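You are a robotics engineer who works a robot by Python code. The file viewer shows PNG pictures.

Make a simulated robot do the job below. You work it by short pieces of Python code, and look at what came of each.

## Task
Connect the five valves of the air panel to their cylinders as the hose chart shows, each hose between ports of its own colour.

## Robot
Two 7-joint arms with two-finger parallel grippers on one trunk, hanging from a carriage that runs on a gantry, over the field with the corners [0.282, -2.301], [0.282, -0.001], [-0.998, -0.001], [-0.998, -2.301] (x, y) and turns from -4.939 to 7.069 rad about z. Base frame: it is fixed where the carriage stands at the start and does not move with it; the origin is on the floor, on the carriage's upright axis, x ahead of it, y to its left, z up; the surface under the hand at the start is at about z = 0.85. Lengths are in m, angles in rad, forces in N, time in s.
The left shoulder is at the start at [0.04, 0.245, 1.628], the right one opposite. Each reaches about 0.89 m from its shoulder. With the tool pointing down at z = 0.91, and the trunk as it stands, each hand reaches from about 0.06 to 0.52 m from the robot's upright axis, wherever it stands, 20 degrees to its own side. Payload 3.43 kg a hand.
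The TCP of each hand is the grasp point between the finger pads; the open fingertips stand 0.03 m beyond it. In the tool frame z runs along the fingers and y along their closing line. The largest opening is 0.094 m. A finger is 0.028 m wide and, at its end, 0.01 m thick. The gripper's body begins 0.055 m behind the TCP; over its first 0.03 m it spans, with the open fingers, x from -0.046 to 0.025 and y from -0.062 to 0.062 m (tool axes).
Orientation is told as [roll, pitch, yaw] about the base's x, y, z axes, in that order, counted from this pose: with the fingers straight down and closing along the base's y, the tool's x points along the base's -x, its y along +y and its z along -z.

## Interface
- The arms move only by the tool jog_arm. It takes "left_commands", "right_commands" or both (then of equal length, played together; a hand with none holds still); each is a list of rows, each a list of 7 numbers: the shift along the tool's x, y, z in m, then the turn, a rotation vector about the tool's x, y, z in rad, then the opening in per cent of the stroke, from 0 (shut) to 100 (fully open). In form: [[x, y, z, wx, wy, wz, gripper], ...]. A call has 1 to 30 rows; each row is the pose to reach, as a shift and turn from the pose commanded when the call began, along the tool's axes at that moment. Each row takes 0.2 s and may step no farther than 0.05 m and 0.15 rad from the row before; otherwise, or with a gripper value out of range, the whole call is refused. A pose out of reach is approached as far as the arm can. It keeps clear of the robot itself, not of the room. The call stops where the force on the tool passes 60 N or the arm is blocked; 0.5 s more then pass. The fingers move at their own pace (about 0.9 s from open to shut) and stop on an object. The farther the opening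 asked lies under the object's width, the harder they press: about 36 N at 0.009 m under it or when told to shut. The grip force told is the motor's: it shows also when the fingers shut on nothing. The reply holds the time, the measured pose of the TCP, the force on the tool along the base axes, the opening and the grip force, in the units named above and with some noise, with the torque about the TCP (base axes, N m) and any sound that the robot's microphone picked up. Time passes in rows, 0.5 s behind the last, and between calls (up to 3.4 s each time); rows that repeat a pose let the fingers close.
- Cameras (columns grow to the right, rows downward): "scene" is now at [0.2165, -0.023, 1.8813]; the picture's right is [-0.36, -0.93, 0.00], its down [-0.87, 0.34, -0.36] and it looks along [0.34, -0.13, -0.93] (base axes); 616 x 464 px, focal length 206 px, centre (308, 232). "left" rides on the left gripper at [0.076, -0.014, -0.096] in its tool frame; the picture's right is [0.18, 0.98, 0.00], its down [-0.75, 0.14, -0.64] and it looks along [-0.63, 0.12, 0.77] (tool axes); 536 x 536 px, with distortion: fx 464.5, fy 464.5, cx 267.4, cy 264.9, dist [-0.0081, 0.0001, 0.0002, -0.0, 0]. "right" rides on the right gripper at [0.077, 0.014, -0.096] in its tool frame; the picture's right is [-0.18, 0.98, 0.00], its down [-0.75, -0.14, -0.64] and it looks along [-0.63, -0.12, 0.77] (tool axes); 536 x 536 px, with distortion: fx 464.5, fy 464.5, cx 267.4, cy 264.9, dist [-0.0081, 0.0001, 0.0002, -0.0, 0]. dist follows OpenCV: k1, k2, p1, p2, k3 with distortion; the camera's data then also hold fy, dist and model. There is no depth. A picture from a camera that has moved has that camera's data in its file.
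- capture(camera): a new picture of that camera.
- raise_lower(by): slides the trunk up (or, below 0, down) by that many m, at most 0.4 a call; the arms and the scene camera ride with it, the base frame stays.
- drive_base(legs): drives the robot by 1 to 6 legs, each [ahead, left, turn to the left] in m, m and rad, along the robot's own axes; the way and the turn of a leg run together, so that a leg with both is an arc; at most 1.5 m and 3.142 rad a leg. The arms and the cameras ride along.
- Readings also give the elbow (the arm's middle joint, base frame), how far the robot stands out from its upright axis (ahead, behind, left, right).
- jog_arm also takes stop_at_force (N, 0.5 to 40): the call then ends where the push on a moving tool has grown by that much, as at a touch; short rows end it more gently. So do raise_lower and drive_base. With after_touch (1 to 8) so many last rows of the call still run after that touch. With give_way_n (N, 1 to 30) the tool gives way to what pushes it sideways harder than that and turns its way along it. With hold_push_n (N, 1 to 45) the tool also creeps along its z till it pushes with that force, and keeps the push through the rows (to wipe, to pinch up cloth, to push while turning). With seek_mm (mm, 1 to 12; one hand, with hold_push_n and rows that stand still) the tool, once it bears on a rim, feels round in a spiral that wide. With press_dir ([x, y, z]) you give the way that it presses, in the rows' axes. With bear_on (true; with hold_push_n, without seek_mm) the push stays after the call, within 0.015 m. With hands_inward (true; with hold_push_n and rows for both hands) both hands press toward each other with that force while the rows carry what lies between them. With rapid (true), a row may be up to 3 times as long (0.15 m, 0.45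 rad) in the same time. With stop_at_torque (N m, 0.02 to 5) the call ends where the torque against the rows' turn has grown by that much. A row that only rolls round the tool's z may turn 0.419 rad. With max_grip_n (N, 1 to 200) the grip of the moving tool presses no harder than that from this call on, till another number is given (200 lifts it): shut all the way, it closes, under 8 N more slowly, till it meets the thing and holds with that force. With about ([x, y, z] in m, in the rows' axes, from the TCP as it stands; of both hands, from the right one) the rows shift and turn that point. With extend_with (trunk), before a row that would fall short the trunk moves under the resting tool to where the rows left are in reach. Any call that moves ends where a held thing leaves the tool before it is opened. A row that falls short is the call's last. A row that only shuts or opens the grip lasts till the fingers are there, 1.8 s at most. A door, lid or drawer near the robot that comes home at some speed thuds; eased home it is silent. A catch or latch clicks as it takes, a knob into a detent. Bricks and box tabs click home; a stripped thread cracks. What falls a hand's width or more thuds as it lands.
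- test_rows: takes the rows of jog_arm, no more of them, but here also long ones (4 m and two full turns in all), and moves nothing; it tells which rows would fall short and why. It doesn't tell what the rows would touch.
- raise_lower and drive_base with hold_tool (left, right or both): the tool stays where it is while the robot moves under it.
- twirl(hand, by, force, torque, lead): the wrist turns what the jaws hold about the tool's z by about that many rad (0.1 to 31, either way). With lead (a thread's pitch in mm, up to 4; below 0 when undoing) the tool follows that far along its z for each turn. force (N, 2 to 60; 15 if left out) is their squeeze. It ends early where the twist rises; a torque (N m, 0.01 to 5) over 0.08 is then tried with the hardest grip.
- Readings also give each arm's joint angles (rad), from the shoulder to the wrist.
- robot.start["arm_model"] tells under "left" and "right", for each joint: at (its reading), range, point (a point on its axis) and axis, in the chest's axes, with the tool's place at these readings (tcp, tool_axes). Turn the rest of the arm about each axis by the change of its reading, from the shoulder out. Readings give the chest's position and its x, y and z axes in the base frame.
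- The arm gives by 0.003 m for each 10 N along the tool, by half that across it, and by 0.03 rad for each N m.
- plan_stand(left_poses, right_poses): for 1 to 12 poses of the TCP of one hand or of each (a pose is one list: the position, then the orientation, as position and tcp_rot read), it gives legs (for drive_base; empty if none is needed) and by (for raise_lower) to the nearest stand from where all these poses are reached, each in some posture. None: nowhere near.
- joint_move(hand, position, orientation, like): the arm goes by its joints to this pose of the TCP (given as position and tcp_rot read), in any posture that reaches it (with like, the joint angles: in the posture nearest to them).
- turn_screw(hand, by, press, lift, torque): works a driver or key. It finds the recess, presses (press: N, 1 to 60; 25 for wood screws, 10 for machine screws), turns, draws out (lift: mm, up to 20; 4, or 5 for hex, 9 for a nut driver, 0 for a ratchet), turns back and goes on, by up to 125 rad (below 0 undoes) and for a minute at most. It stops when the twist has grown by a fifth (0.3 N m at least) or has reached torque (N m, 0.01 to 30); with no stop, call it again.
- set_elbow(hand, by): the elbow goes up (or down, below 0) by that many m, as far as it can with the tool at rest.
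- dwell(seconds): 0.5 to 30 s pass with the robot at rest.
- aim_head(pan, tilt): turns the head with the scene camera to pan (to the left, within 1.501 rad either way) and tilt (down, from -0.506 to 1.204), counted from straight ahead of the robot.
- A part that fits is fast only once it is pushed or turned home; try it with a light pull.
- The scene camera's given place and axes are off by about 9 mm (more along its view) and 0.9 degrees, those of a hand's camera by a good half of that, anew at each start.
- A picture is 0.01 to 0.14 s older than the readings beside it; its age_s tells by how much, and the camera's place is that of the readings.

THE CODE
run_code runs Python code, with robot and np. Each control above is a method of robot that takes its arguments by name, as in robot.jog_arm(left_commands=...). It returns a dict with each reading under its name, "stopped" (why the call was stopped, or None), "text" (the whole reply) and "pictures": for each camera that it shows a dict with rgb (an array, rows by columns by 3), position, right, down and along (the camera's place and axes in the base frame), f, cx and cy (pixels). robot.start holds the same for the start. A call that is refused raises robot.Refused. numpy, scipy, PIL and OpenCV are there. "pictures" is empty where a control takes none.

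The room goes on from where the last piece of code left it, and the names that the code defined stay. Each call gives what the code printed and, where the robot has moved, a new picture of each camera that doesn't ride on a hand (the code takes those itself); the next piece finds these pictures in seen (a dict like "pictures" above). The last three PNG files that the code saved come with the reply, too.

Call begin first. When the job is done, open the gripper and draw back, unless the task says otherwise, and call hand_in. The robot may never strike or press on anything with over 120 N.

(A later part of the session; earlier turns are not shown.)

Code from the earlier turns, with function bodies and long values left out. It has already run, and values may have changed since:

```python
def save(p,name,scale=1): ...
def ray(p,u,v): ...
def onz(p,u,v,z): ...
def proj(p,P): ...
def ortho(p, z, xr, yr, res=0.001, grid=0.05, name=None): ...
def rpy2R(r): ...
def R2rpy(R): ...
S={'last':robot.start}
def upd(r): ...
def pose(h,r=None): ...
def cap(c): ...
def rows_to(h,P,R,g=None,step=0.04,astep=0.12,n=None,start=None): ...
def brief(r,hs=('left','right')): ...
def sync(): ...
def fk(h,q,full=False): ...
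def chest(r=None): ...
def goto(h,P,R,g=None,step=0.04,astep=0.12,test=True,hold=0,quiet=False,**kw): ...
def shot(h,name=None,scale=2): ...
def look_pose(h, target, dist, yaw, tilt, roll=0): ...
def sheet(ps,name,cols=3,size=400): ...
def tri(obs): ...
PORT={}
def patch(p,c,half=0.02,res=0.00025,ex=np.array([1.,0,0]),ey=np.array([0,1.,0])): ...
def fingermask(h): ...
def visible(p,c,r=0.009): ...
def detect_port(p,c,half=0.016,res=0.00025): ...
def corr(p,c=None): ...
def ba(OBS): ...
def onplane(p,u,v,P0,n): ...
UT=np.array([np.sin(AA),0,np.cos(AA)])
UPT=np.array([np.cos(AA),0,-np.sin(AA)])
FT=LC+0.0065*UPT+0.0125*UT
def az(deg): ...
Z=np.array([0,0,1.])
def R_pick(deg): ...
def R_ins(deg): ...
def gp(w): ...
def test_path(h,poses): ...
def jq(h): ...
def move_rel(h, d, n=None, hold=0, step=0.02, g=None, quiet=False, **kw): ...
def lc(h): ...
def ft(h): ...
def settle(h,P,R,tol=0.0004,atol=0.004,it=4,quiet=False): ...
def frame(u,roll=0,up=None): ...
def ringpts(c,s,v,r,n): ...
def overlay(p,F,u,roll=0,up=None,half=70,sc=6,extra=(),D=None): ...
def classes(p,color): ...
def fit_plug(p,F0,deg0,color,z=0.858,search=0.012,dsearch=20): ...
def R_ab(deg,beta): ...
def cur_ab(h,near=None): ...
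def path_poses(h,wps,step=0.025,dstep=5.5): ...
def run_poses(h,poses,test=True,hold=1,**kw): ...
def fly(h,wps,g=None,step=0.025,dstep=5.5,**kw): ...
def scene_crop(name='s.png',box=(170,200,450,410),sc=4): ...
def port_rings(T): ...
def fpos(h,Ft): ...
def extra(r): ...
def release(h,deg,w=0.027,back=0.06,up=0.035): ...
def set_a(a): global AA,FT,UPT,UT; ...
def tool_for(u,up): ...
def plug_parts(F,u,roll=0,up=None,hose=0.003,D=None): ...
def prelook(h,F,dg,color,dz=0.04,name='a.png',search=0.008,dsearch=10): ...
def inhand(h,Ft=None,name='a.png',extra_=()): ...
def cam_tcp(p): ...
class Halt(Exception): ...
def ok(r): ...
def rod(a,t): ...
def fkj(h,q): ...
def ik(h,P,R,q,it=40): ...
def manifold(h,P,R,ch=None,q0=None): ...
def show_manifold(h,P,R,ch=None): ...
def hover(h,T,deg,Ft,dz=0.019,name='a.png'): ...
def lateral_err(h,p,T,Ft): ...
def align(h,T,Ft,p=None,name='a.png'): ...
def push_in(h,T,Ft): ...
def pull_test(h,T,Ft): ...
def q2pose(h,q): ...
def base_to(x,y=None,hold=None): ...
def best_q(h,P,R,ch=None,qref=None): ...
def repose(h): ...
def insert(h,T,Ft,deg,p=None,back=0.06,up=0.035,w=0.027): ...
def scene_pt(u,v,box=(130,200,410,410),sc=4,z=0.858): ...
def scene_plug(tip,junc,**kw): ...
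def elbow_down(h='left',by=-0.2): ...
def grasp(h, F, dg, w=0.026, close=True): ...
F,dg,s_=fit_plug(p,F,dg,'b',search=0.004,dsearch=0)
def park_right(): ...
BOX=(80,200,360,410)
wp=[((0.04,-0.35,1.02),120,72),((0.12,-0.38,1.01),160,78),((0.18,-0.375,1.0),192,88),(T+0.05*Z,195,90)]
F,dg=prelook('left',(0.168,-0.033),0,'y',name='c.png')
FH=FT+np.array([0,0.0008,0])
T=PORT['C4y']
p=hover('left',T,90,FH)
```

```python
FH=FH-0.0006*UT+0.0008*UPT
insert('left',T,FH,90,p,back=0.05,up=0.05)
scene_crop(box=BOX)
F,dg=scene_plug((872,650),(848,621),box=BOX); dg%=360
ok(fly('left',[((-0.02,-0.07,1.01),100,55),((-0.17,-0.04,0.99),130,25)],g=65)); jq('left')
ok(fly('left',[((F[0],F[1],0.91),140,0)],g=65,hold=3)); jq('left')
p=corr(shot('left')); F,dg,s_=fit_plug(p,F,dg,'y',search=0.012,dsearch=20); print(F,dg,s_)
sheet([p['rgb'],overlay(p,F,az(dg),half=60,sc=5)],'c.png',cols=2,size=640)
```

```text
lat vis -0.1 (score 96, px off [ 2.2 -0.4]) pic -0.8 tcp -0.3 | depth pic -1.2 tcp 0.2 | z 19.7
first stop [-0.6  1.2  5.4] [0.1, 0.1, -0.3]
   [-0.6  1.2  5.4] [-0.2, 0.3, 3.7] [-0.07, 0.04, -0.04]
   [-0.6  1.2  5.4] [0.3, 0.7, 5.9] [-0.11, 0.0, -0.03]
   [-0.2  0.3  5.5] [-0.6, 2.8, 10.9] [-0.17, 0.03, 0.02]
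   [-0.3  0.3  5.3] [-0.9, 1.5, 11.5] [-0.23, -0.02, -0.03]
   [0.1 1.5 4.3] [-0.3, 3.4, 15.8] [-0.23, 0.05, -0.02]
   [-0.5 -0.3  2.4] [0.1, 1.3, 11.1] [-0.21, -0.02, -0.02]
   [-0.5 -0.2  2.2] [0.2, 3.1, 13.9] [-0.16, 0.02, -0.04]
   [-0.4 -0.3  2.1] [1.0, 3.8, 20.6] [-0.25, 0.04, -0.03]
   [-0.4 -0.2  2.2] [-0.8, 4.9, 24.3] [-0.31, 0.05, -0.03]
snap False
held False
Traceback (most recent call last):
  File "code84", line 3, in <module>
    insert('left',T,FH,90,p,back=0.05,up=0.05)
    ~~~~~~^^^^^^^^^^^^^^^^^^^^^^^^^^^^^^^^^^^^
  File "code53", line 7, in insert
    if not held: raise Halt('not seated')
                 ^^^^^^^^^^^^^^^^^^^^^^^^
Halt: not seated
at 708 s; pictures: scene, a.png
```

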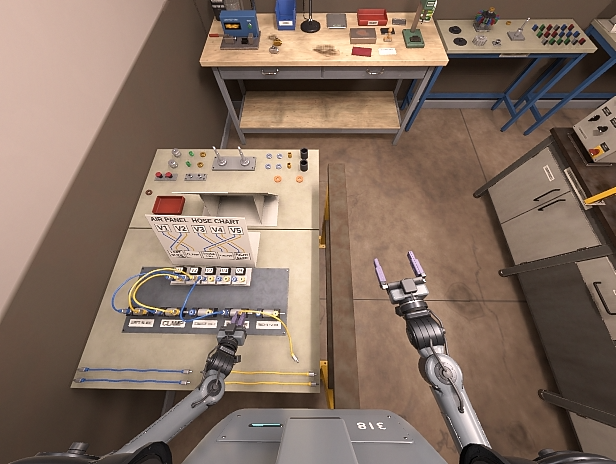

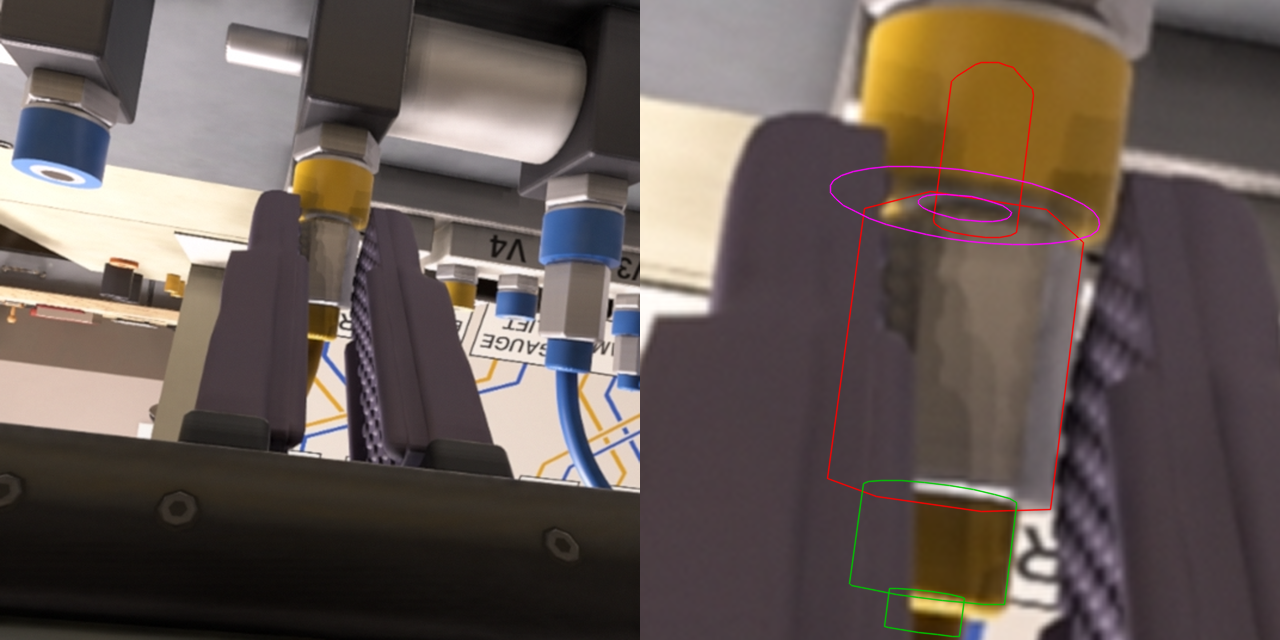

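```python
def regrip_push(h,T,Ft,up=0.003):
    f=S['last'][h+'_contact_force'][2]
    if f>2: r=move_rel(h,[0,0,(f-1)*0.0003],hold=2); 
    ok(move_rel(h,[0,0,0],g=gp(0.023),hold=3,quiet=True))
    ok(move_rel(h,[0,0,up],hold=1,quiet=True))
    ok(move_rel(h,[0,0,0],g=0,hold=4))
    heard=False
    for i in range(10):
        r=move_rel(h,[0,0,-0.0014],hold=2,quiet=True); extra(r); heard|='snap' in r['text']
        d=(fpos(h,Ft)-T)*1000; f=r[h+'_contact_force']; print('  ',d.round(1),f,r[h+'_torque'])
        if r['stopped'] or f[2]>(16 if heard else 24): break
    return heard
sn=regrip_push('left',T,FH); print(sn)
if sn: print(pull_test('left',T,FH))
p=inhand('left',FH,'a.png',port_rings(T))
```

```text
left pos [0.0149, -0.2036, 0.9539] rot [-0.003, -0.788, -1.566] F [0.1, 1.9, 2.4] T [-0.04, 0.01, -0.01] w 0.0167 gf 36.0
left pos [0.0156, -0.2042, 0.9558] rot [-0.004, -0.789, -1.564] F [0.6, -0.1, 0.2] T [-0.01, 0.02, -0.03] w 0.0169 gf 36.4
   [ 0.1 -0.8  3.9] [0.1, 1.5, 7.0] [-0.08, 0.03, 0.02]
   [ 0.1 -0.8  4. ] [-1.8, 2.0, 9.7] [-0.14, 0.02, -0.03]
  > heard: snap
   [ 0.1 -0.8  3.6] [-1.0, 2.2, 11.7] [-0.19, -0.04, -0.01]
   [-0.1 -0.4  3.3] [-0.2, 2.6, 15.2] [-0.16, 0.03, -0.01]
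   [-0.1 -0.5  3.3] [-0.8, 4.1, 18.3] [-0.19, 0.02, 0.01]
True
pull -6.0 [-0.1 -0.9  2.9]
eased [1.3, -1.0, 0.0]
True
at 721 s; pictures: scene, a.png
```

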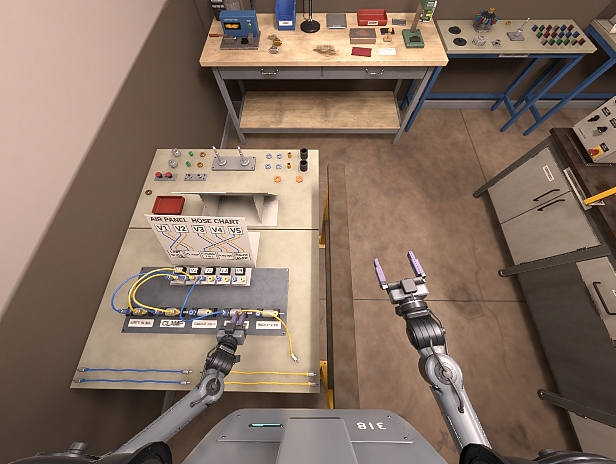

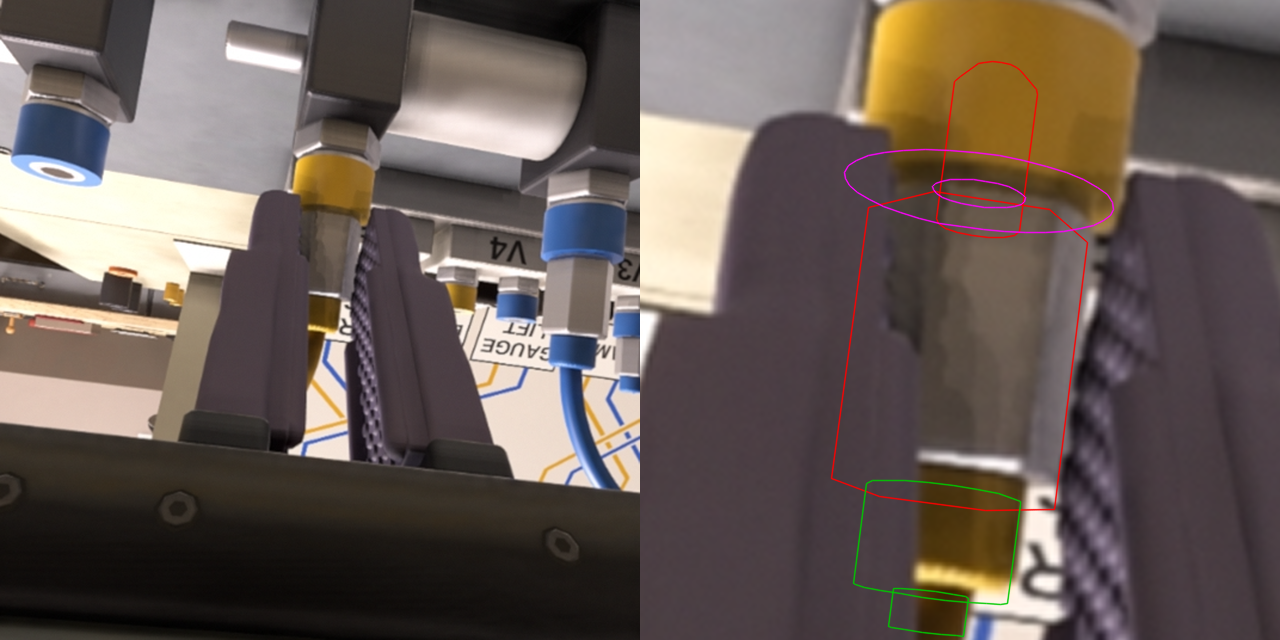

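```python
ok(release('left',90,back=0.05,up=0.05)); shot('left','b.png',1.5)
FT=FT+0.0015*UT
def insert(h,T,Ft,deg,p=None,back=0.05,up=0.05,w=0.027):
    p=align(h,T,Ft,p)
    sn=push_in(h,T,Ft); print('snap',sn)
    held=pull_test(h,T,Ft) if sn else False; print('held',held)
    inhand(h,Ft,'a.png',port_rings(T))
    if not held: raise Halt('not seated')
    ok(release(h,deg,w=w,back=back,up=up)); shot(h,'b.png',1.5)
scene_crop(box=BOX)
F,dg=scene_plug((872,650),(848,621),box=BOX); dg%=360
ok(fly('left',[((-0.02,-0.07,1.01),100,55),((-0.17,-0.04,0.99),130,25)],g=65)); jq('left')
ok(fly('left',[((F[0],F[1],0.91),140,0)],g=65,hold=3)); jq('left')
p=corr(shot('left')); F,dg,s_=fit_plug(p,F,dg,'y',search=0.012,dsearch=20); print(F,dg,s_)
sheet([p['rgb'],overlay(p,F,az(dg),half=60,sc=5)],'c.png',cols=2,size=640)
```

```text
left pos [0.0161, -0.1527, 1.0051] rot [-0.001, -0.785, -1.565] F [-0.5, 0.4, -0.3] T [0.0, 0.0, 0.0] w 0.027 gf 0.0
scene plug [-0.224 -0.04   0.858] 135
left pos [-0.1599, -0.0505, 1.0234] rot [-0.003, 0.347, -0.875] F [0.3, -0.8, 0.4] T [0.0, 0.02, -0.02] w 0.0608 gf 0.0
left q [-0.869, -0.082, -0.052, 1.958, -0.536, -1.332, 1.171] elbow [-0.0729, 0.2006, 1.386]
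left pos [-0.2006, -0.0593, 0.9341] rot [0.001, 0.786, -0.698] F [0.0, -0.5, 0.1] T [0.01, 0.01, -0.02] w 0.0608 gf 0.0
left q [-0.223, 0.346, -0.576, 1.237, -1.164, -0.496, 2.292] elbow [0.0567, 0.0087, 1.3062]
[-0.22144881 -0.04316075  0.858     ] 133.67226781043178 -3.9643218517303467
at 732 s; pictures: scene, b.png, s.png, c.png
```

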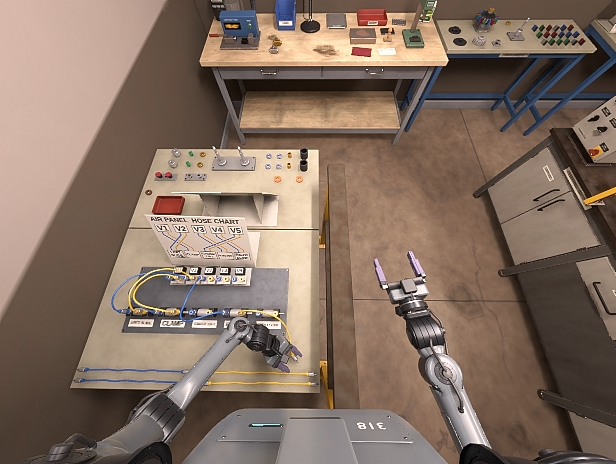

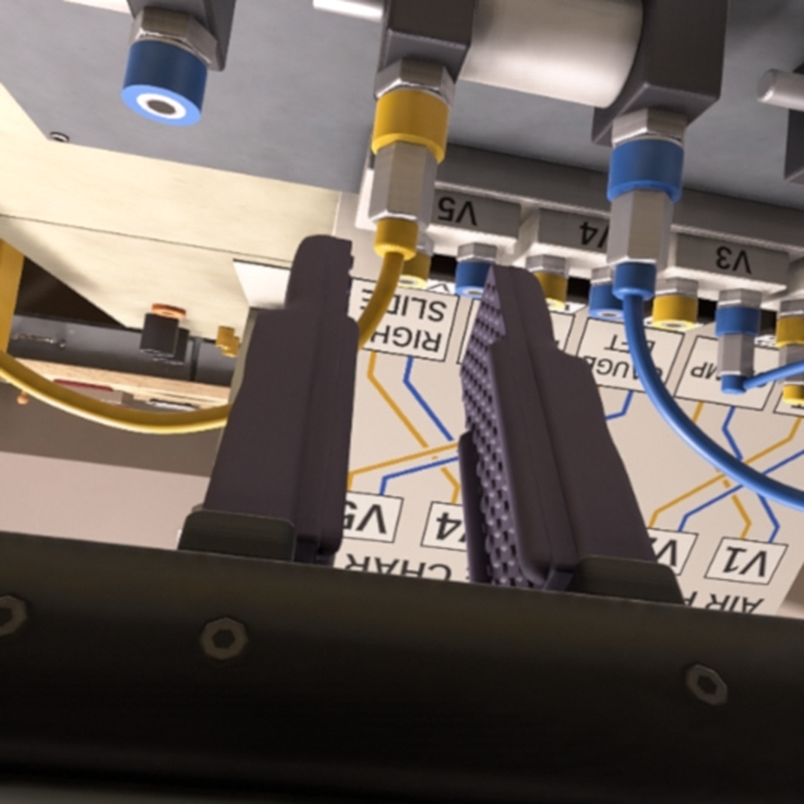

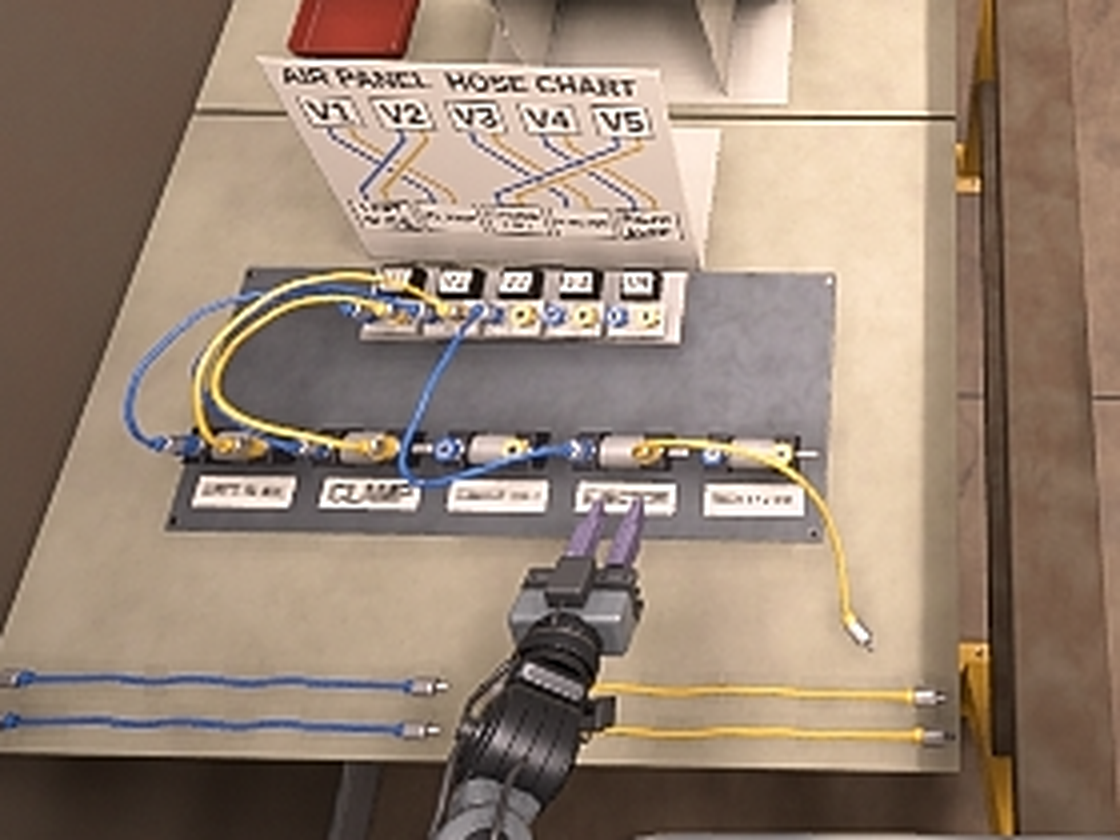

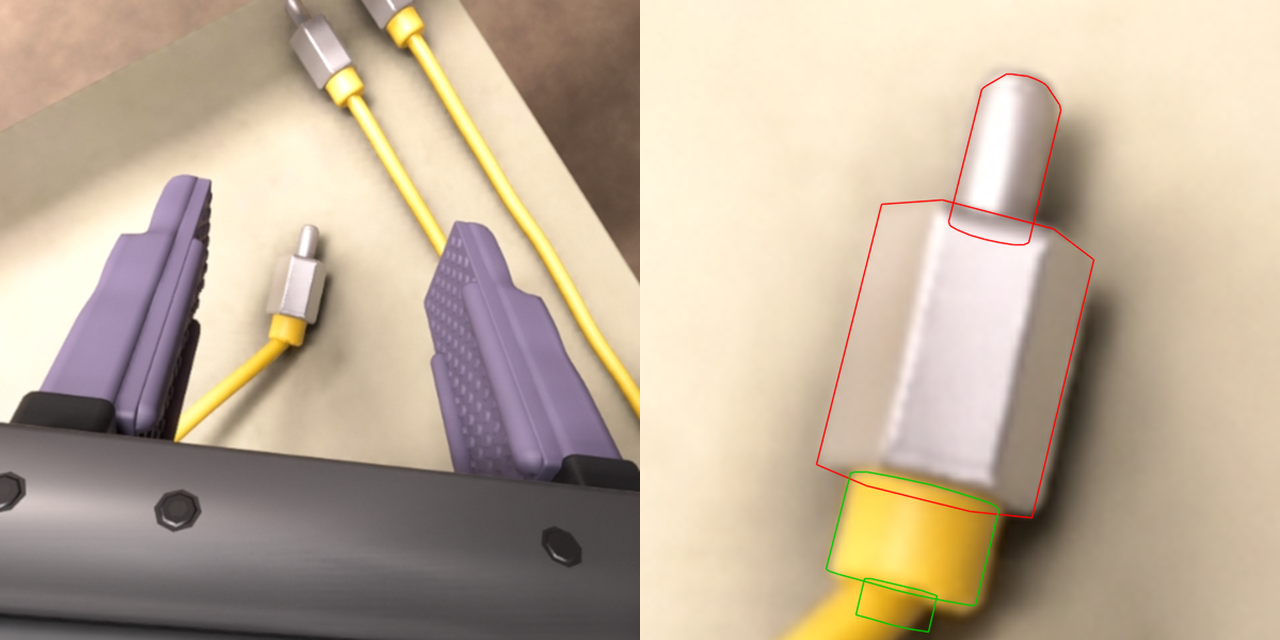

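```python
F2=F-0.011*az(dg)+0.011*az(137)
ok(grasp('left',F2,137,0.030))
FH=FT+np.array([0,0.0008,0]); T=PORT['V3y']
p=inhand('left',FH,'b.png')
ok(fly('left',[((F2[0],F2[1],0.90),137,0),((-0.18,-0.11,0.99),125,40),((-0.13,-0.25,1.03),115,68)],step=0.02,dstep=4)); jq('left')
ok(fly('left',[((0.0,-0.36,1.02),135,75),((0.13,-0.375,1.0),190,87),(T+0.05*Z,195,90)],step=0.015,dstep=4)); jq('left')
p=hover('left',T+np.array([0,0.0012,0]),195,FH); scene_crop(box=BOX)
```

```text
lc [-0.2111 -0.0575  0.8513] err [-1.7 -1.3  0.1] None
left pos [-0.2025, -0.0651, 0.8825] rot [0.0, 0.788, -0.75] F [-0.1, -0.2, 0.8] T [0.0, 0.01, 0.01] w 0.0168 gf 35.9
left pos [-0.134, -0.2399, 1.0666] rot [0.002, -0.404, -1.14] F [-0.2, 0.0, -1.1] T [-0.01, 0.0, 0.0] w 0.0168 gf 35.6
left q [0.461, 0.73, -1.649, 2.007, -0.344, -1.428, 2.351] elbow [0.1613, -0.1554, 1.3825]
left pos [0.1563, -0.3747, 1.0041] rot [0.0, -0.787, 0.263] F [0.1, -0.4, -0.6] T [-0.01, 0.0, -0.02] w 0.0168 gf 36.1
left q [0.202, 0.536, -0.677, 1.166, -0.176, -1.581, 2.499] elbow [0.1158, -0.1223, 1.3374]
settle 1 [0.5 0.5 0.2] [ 0.    -0.002  0.001]
at 752 s; pictures: scene, b.png, a.png, s.png
```

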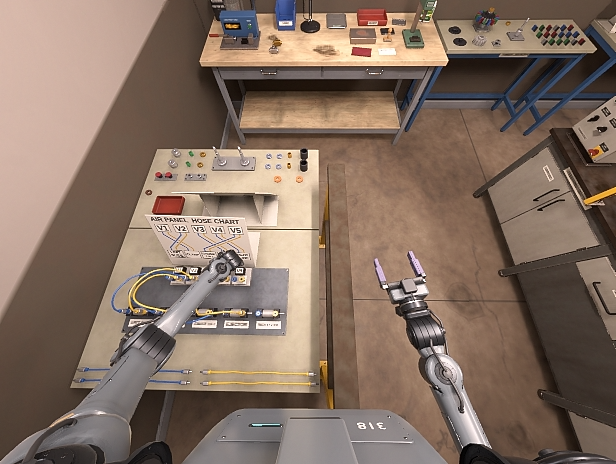

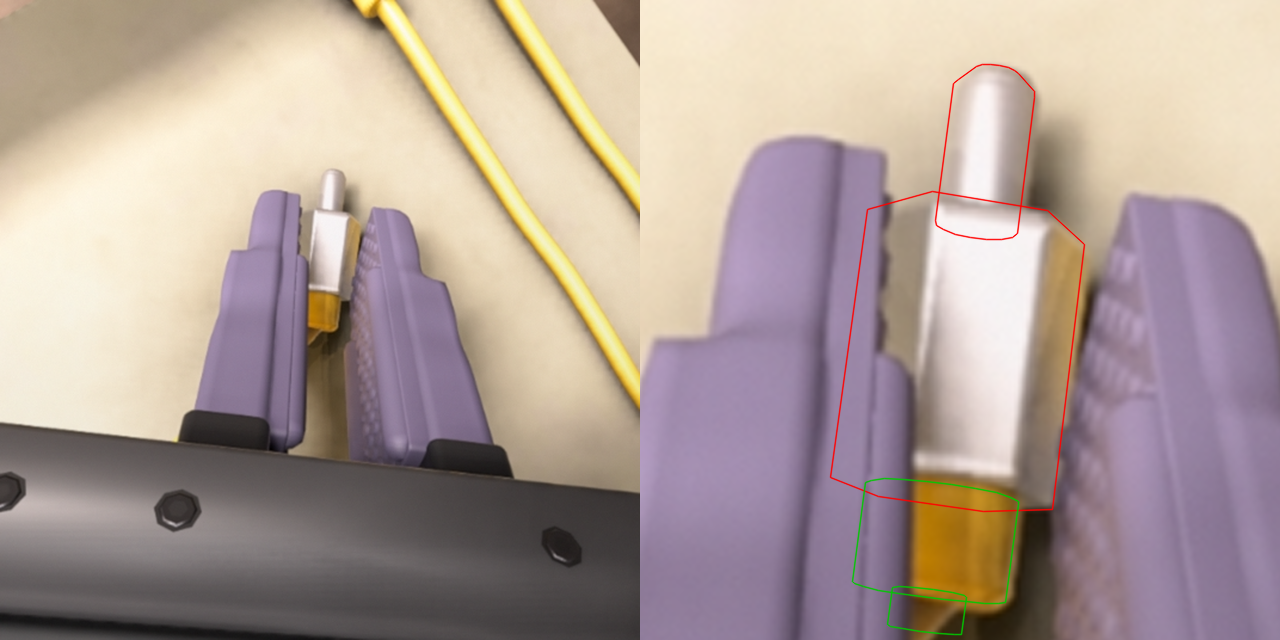

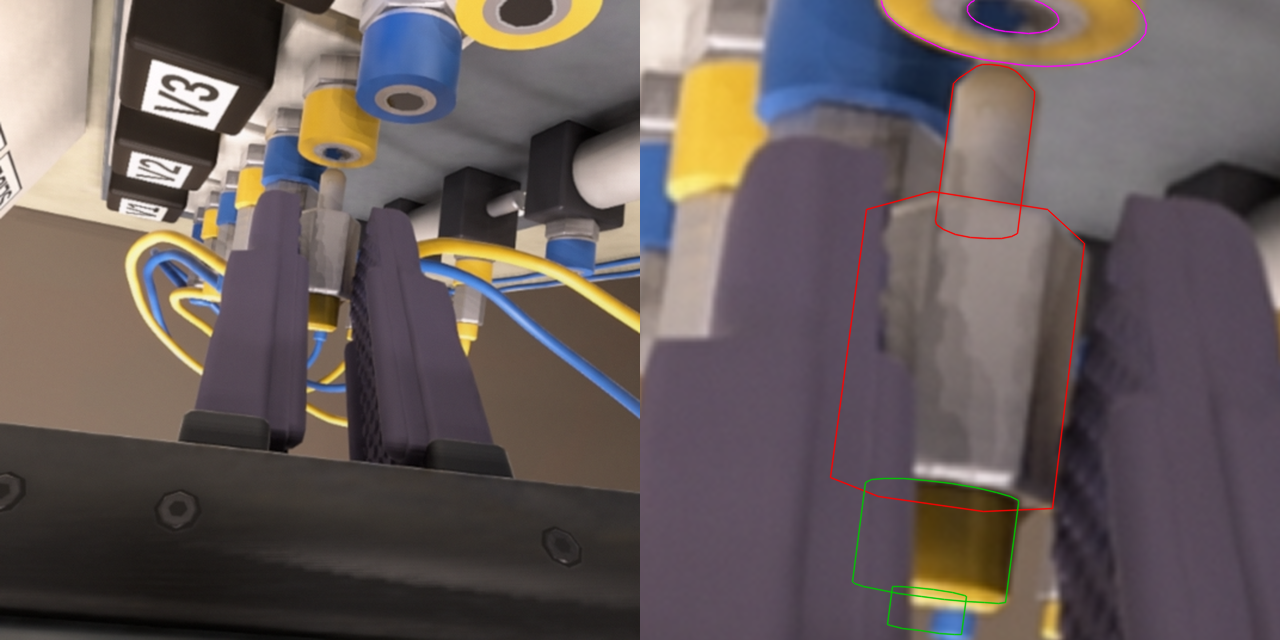

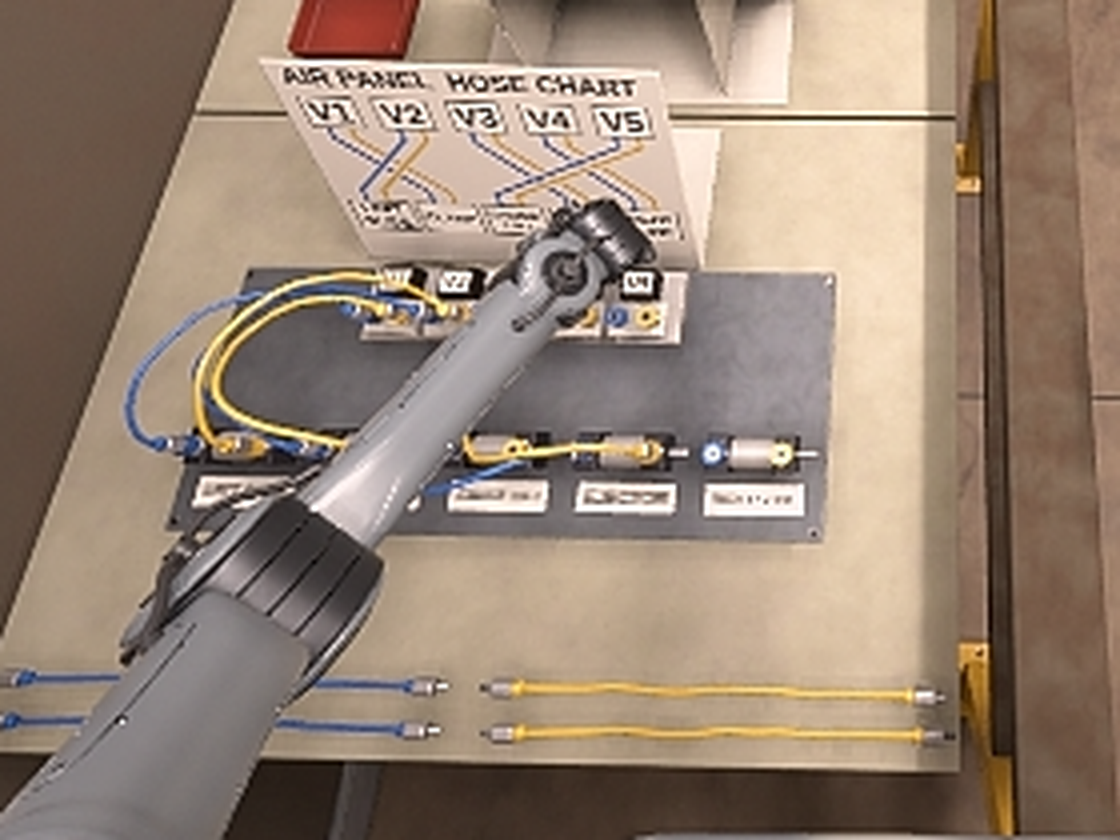

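```python
insert('left',T,FH,195,p,back=0.04,up=0.055)
ok(fly('left',[((0.06,-0.34,1.05),170,70),((-0.03,-0.22,1.11),110,60),((-0.03,-0.10,1.07),90,55)],g=100)); elbow_down()
scene_crop(box=BOX)
```

```text
lat vis 0.3 (score 59, px off [1.8 1.2]) pic -0.4 tcp -1.4 | depth pic 0.4 tcp 1.1 | z 19.3
first stop [0.1 2.1 6.6] [0.2, -1.0, -3.7]
   [0.2 2.3 6.7] [-0.8, 1.2, 1.0] [-0.02, 0.01, -0.01]
   [0.4 2.1 6.6] [-2.9, 2.1, 7.2] [0.16, -0.04, 0.08]
   [0.4 2.1 6.4] [-2.6, 2.9, 8.5] [0.16, -0.12, 0.05]
   [0.4 2.2 6.6] [-3.2, 3.4, 11.0] [0.22, -0.16, 0.1]
   [0.4 2.1 5.2] [-3.1, 4.2, 14.5] [0.26, -0.2, 0.07]
   [0.5 2.1 5.1] [-3.5, 2.9, 14.0] [0.18, -0.24, 0.1]
   [1.1 2.3 4.6] [-3.1, 3.4, 17.4] [0.23, -0.32, 0.09]
   [2.1 1.5 3.3] [-2.8, 4.0, 16.8] [0.29, -0.39, 0.12]
   [0.6 1.4 0.5] [-2.0, 3.0, 15.0] [0.23, -0.35, 0.07]
  > heard: snap
   [1.  2.9 0.1] [-2.7, 3.9, 14.8] [0.24, -0.35, 0.12]
   [ 0.8  2.9 -0.3] [-2.9, 3.8, 17.1] [0.26, -0.44, 0.12]
snap True
pull -5.1 [ 0.5  2.9 -0.2]
eased [-0.5, -0.6, -4.4]
held True
left pos [0.1186, -0.3859, 1.0078] rot [0.004, -0.785, 0.261] F [0.3, -0.7, 0.1] T [0.0, -0.01, -0.01] w 0.0266 gf 0.1
left pos [-0.0307, -0.0987, 1.1087] rot [0.002, -0.176, -1.571] F [0.1, 0.5, 0.7] T [0.02, -0.02, 0.01] w 0.0937 gf 0.0
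left q [-1.138, -0.182, 0.147, 2.327, -0.185, -1.004, -0.072] elbow [-0.0994, 0.2524, 1.4591]
at 781 s; pictures: scene, a.png, b.png, s.png
```

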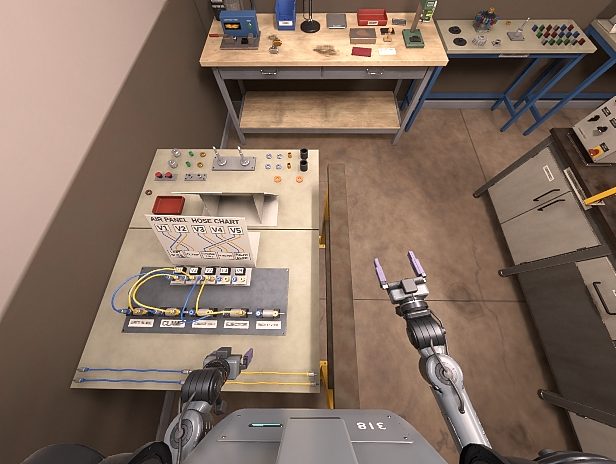

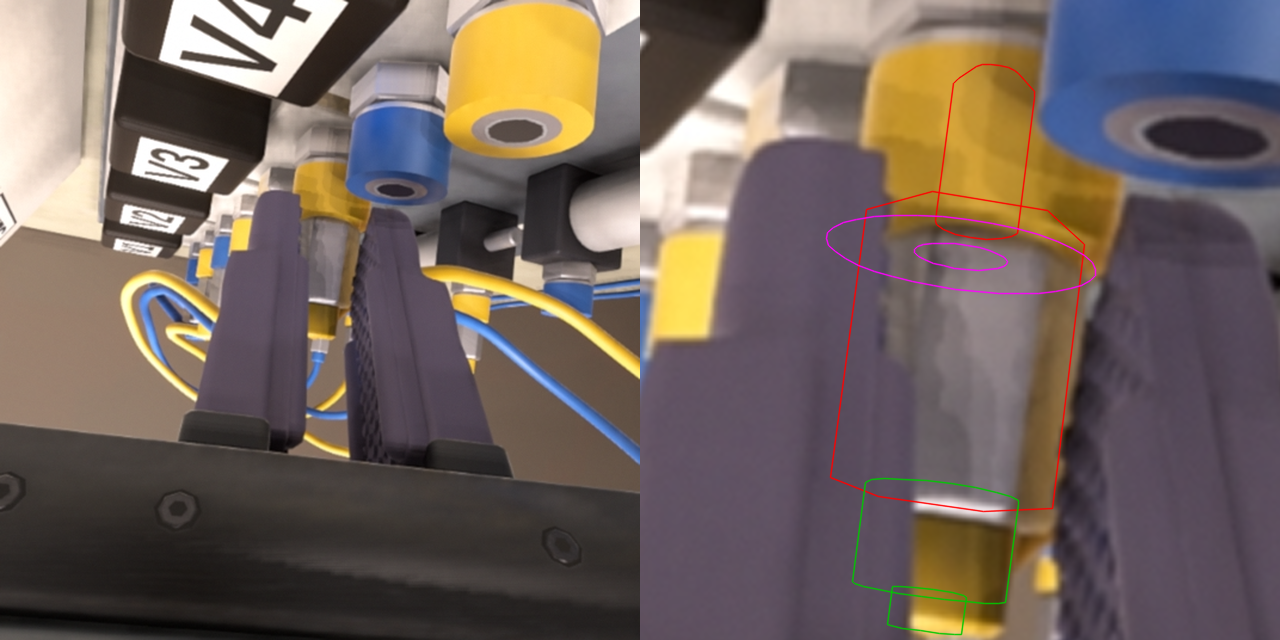

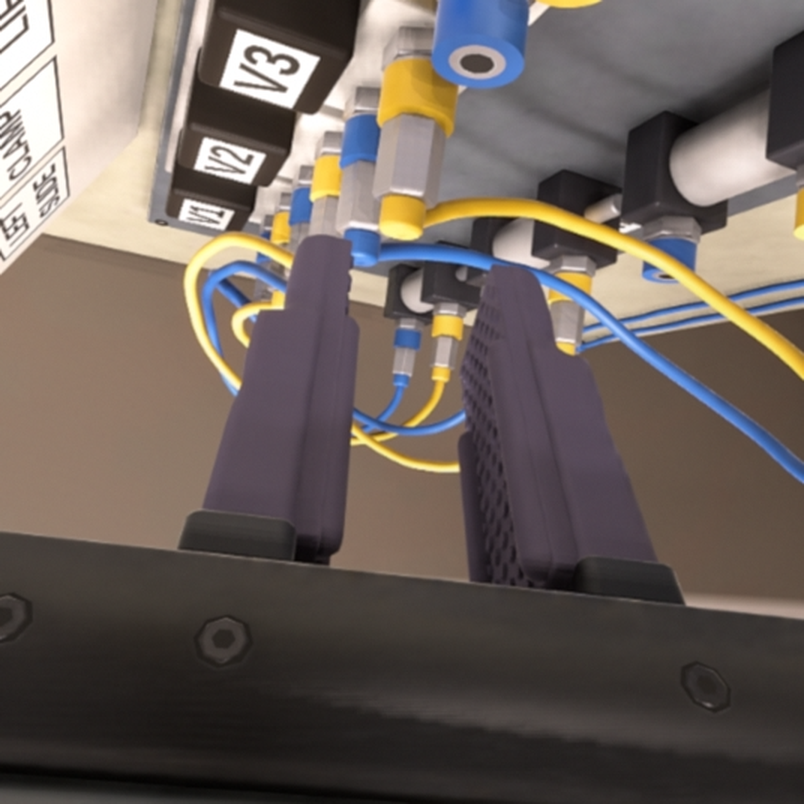

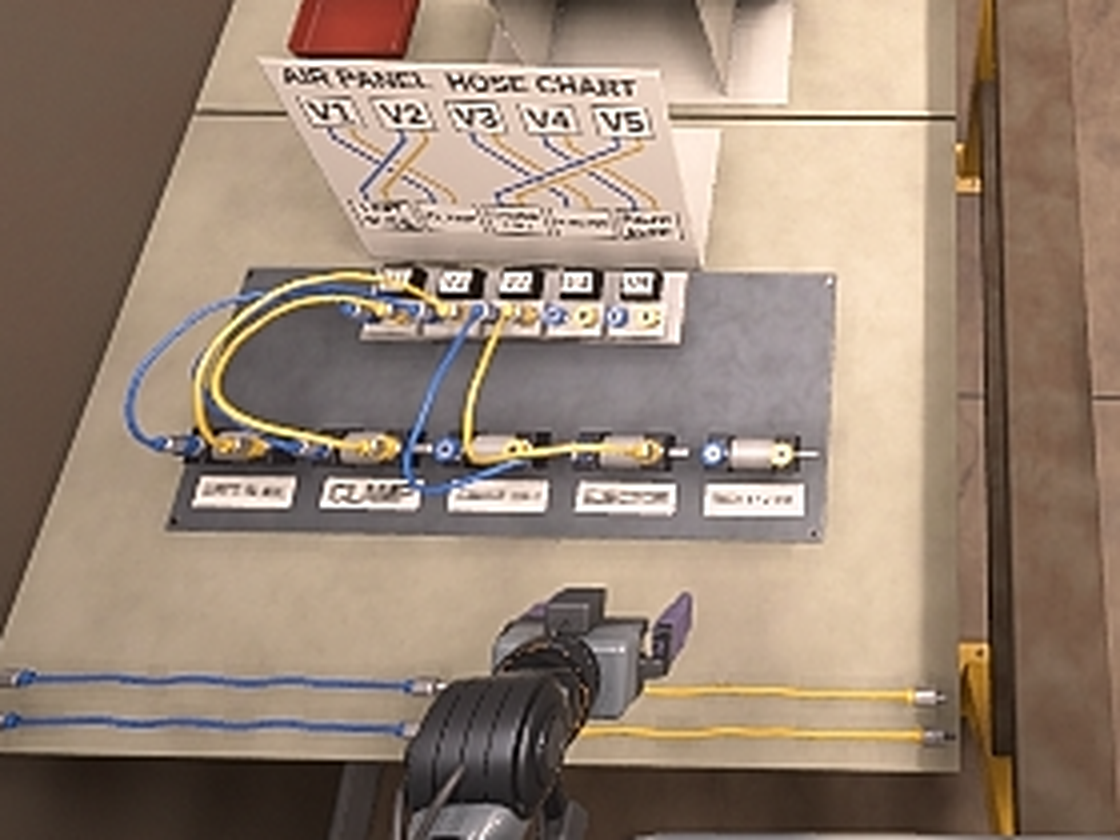

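```python
import inspect
print(PORT)
print(FT)
r=robot.capture(camera='scene')
print(r['text'])
from PIL import Image
Image.fromarray(r['pictures']['scene']['rgb']).resize((1232,928),Image.LANCZOS).save('scene_now.png')
```

```text
{'V1b': array([ 0.35982024, -0.37100109,  0.92476789]), 'V1y': array([ 0.32384372, -0.37094413,  0.92475048]), 'C1b': array([ 0.52512463, -0.22746012,  0.92489882]), 'C1y': array([ 0.45120879, -0.22740357,  0.92510781]), 'V2b': array([ 0.28780193, -0.37089564,  0.92471878]), 'V2y': array([ 0.25182541, -0.37083868,  0.92470138]), 'C2b': array([ 0.38014042, -0.22729283,  0.92481444]), 'C2y': array([ 0.30622458, -0.22723629,  0.92502343]), 'V3b': array([ 0.21578362, -0.37079019,  0.92466968]), 'V3y': array([ 0.17980709, -0.37073322,  0.92465227]), 'C3b': array([ 0.23515621, -0.22712555,  0.92473007]), 'C3y': array([ 0.16124037, -0.227069  ,  0.92493906]), 'V4b': array([ 0.14376531, -0.37068474,  0.92462058]), 'V4y': array([ 0.10778878, -0.37062777,  0.92460317]), 'C4b': array([ 0.090172  , -0.22695826,  0.92464569]), 'C4y': array([ 0.01625616, -0.22690172,  0.92485468]), 'V5b': array([ 0.07174699, -0.37057929,  0.92457147]), 'V5y': array([ 0.03577047, -0.37052232,  0.92455407]), 'C5b': array([-0.05481221, -0.22679098,  0.92456132]), 'C5y': array([-0.12872805, -0.22673443,  0.92477031])}
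[0.00339483 0.         0.03777817]
taken
at 781 s; pictures: scene_now.png
```

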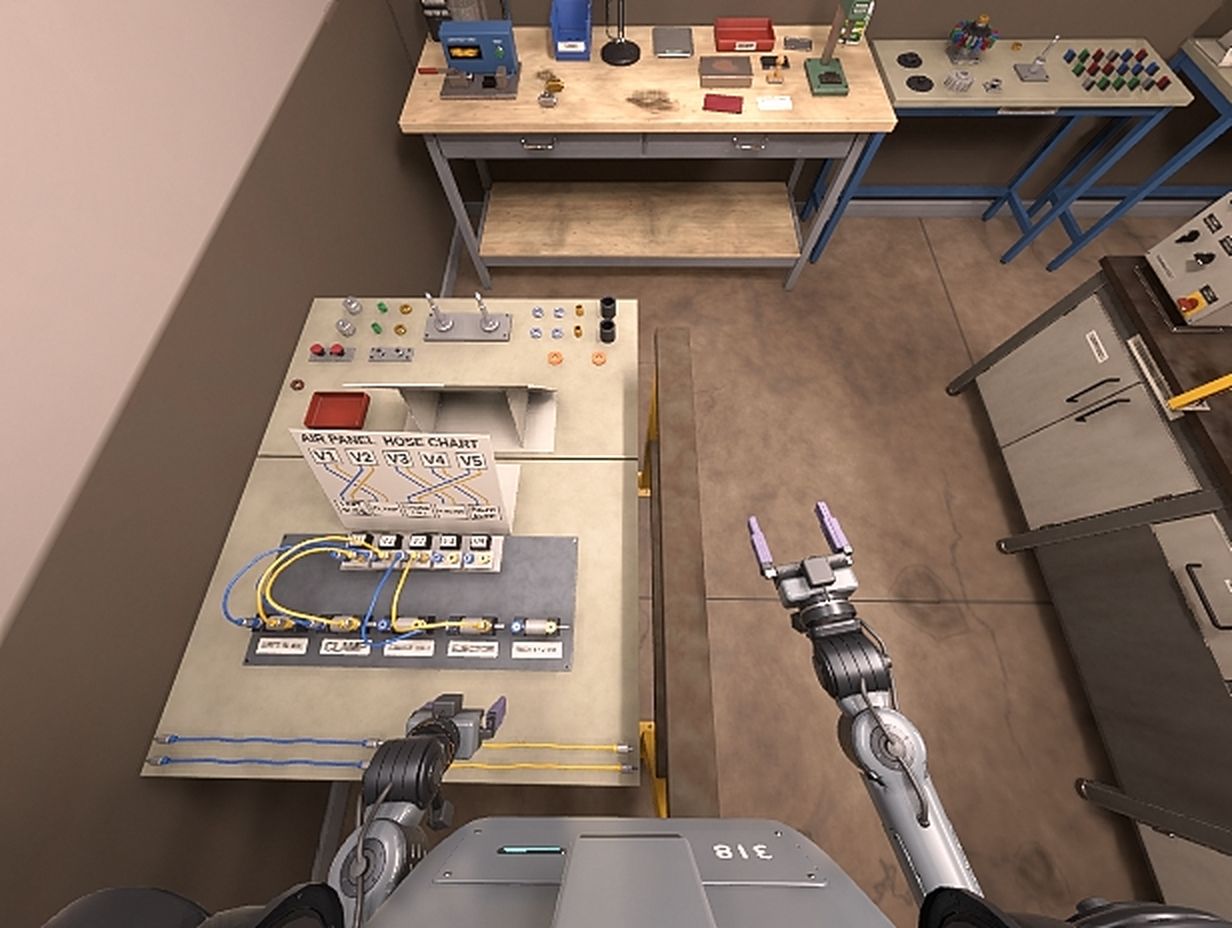

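```python
h='left'
print(pose(h)[0], S['last']['robot x, y, heading'])
```

```text
[-0.0302 -0.0988  1.1083] [-0.2848, 0.0011, -1.556]
at 781 s; pictures: none, as the robot has not moved
```

```python
base_to(0.02,-0.005)
r=fly(h,[((0.25,-0.03,1.02),130,35),((0.24,0.005,0.95),165,15)],g=65); jq(h)
if r is not None:
    F,dg=prelook(h,(0.229,0.005),180,'b')
```

```text
base [0.0169, -0.0125, -1.554] None
left pos [0.2609, -0.0002, 0.982] rot [-0.002, 0.523, -0.263] F [-0.3, 0.0, -0.1] T [0.01, 0.02, -0.02] w 0.0614 gf 0.1
left q [-0.813, 0.768, -0.358, 1.742, -0.658, -0.3, 2.47] elbow [0.4879, 0.1186, 1.4359]
left pos [0.2592, 0.0036, 0.9223] rot [-0.004, 0.79, -0.005] F [-0.4, -0.2, -0.4] T [-0.01, 0.01, 0.0] w 0.0614 gf 0.1
fit [0.2277 0.0057 0.858 ] 179.9 -9.2
left q [-0.628, 0.62, -0.386, 1.251, -0.778, 0.173, 2.405] elbow [0.4512, 0.1007, 1.3826]
at 791 s; pictures: scene, a.png
```

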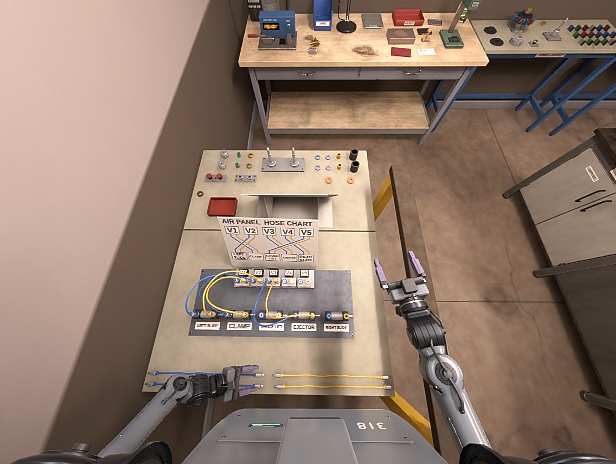

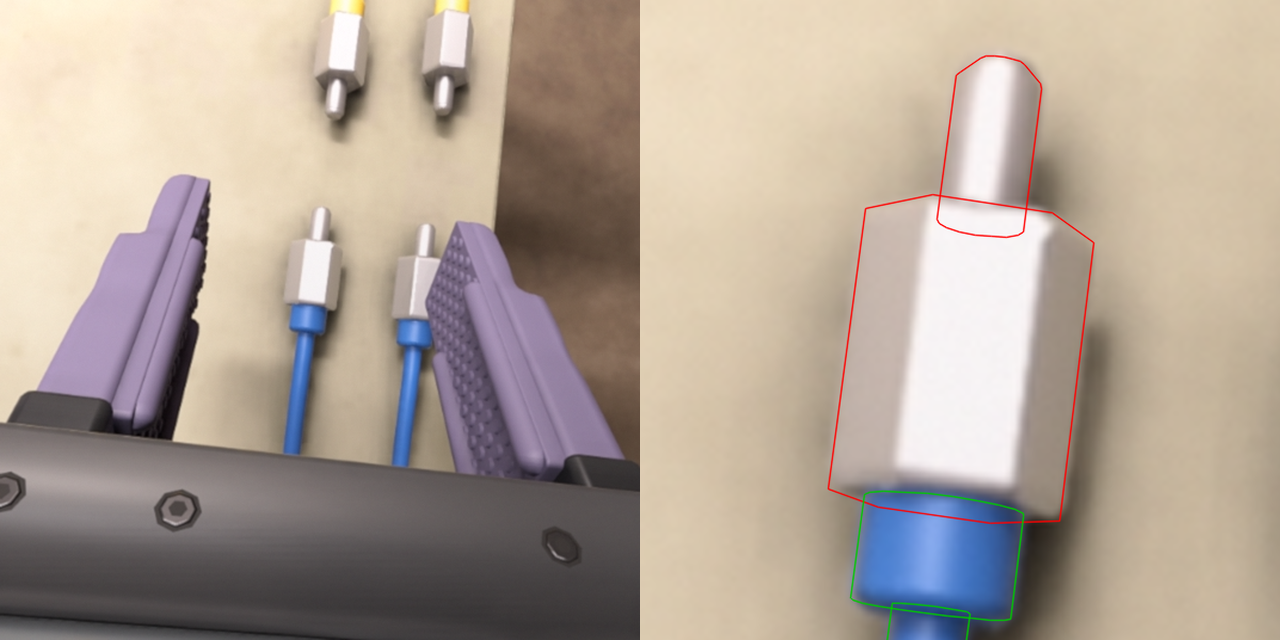

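```python
r=grasp(h,F,dg,0.026)
if r is not None:
    r=fly(h,[((F[0],F[1],0.895),dg,0),((0.20,-0.075,0.96),170,30)]); jq(h)
    FH=FT+np.array([0,0.0008,0])
    inhand(h,FH,'a.png')
```

```text
lc [0.2459 0.0061 0.8502] err [ 0.2  1.  -0.9] None
left pos [0.2568, 0.0056, 0.8812] rot [0.006, 0.78, 0.008] F [0.1, 0.7, -0.4] T [-0.01, 0.03, 0.01] w 0.0168 gf 35.8
left pos [0.2131, -0.0769, 0.9964] rot [0.0, 0.264, -0.175] F [-0.2, -0.1, 0.0] T [0.04, 0.03, -0.02] w 0.0168 gf 35.9
left q [-0.717, 0.63, -0.417, 1.913, -0.529, -0.784, 2.541] elbow [0.4514, 0.1176, 1.3993]
at 799 s; pictures: scene, a.png
```

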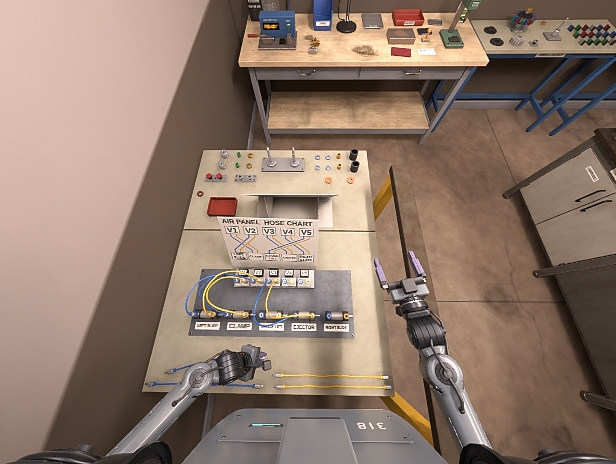

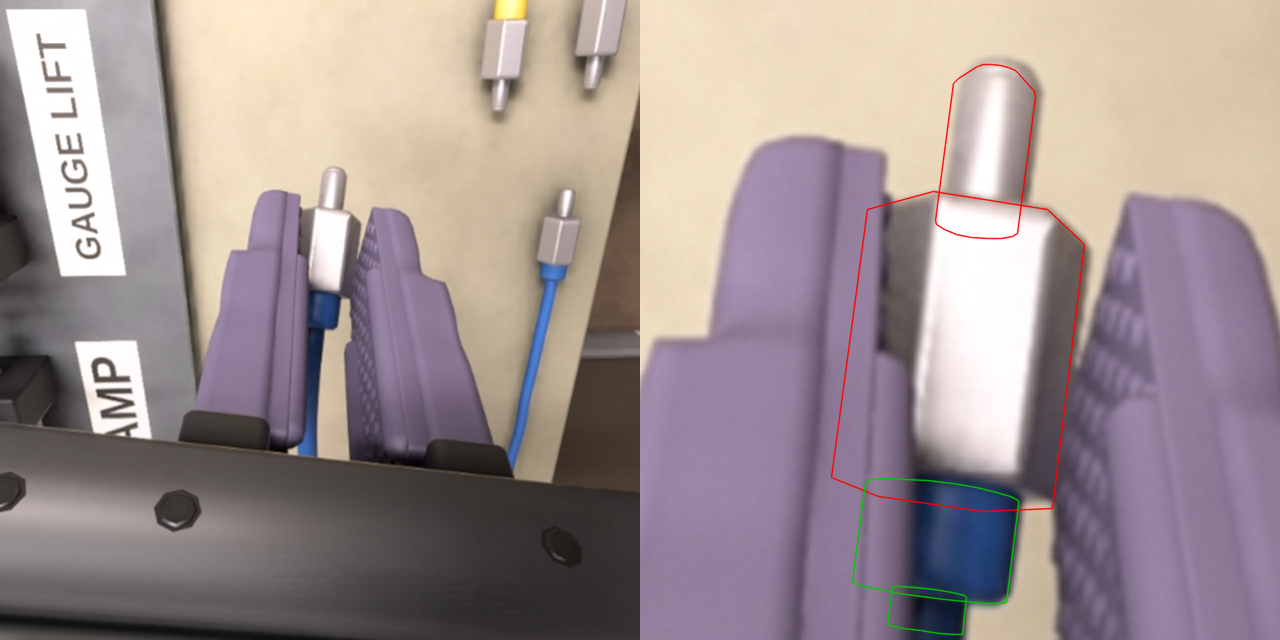

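```python
base_to(-0.335,-0.005)
print(fpos(h,FH))
BOX=(80,200,360,410)
scene_crop('s.png',box=BOX)
```

```text
base [-0.3313, 0.002, -1.559] None
[-0.15210784 -0.06585521  0.96065465]
at 801 s; pictures: scene, s.png
```

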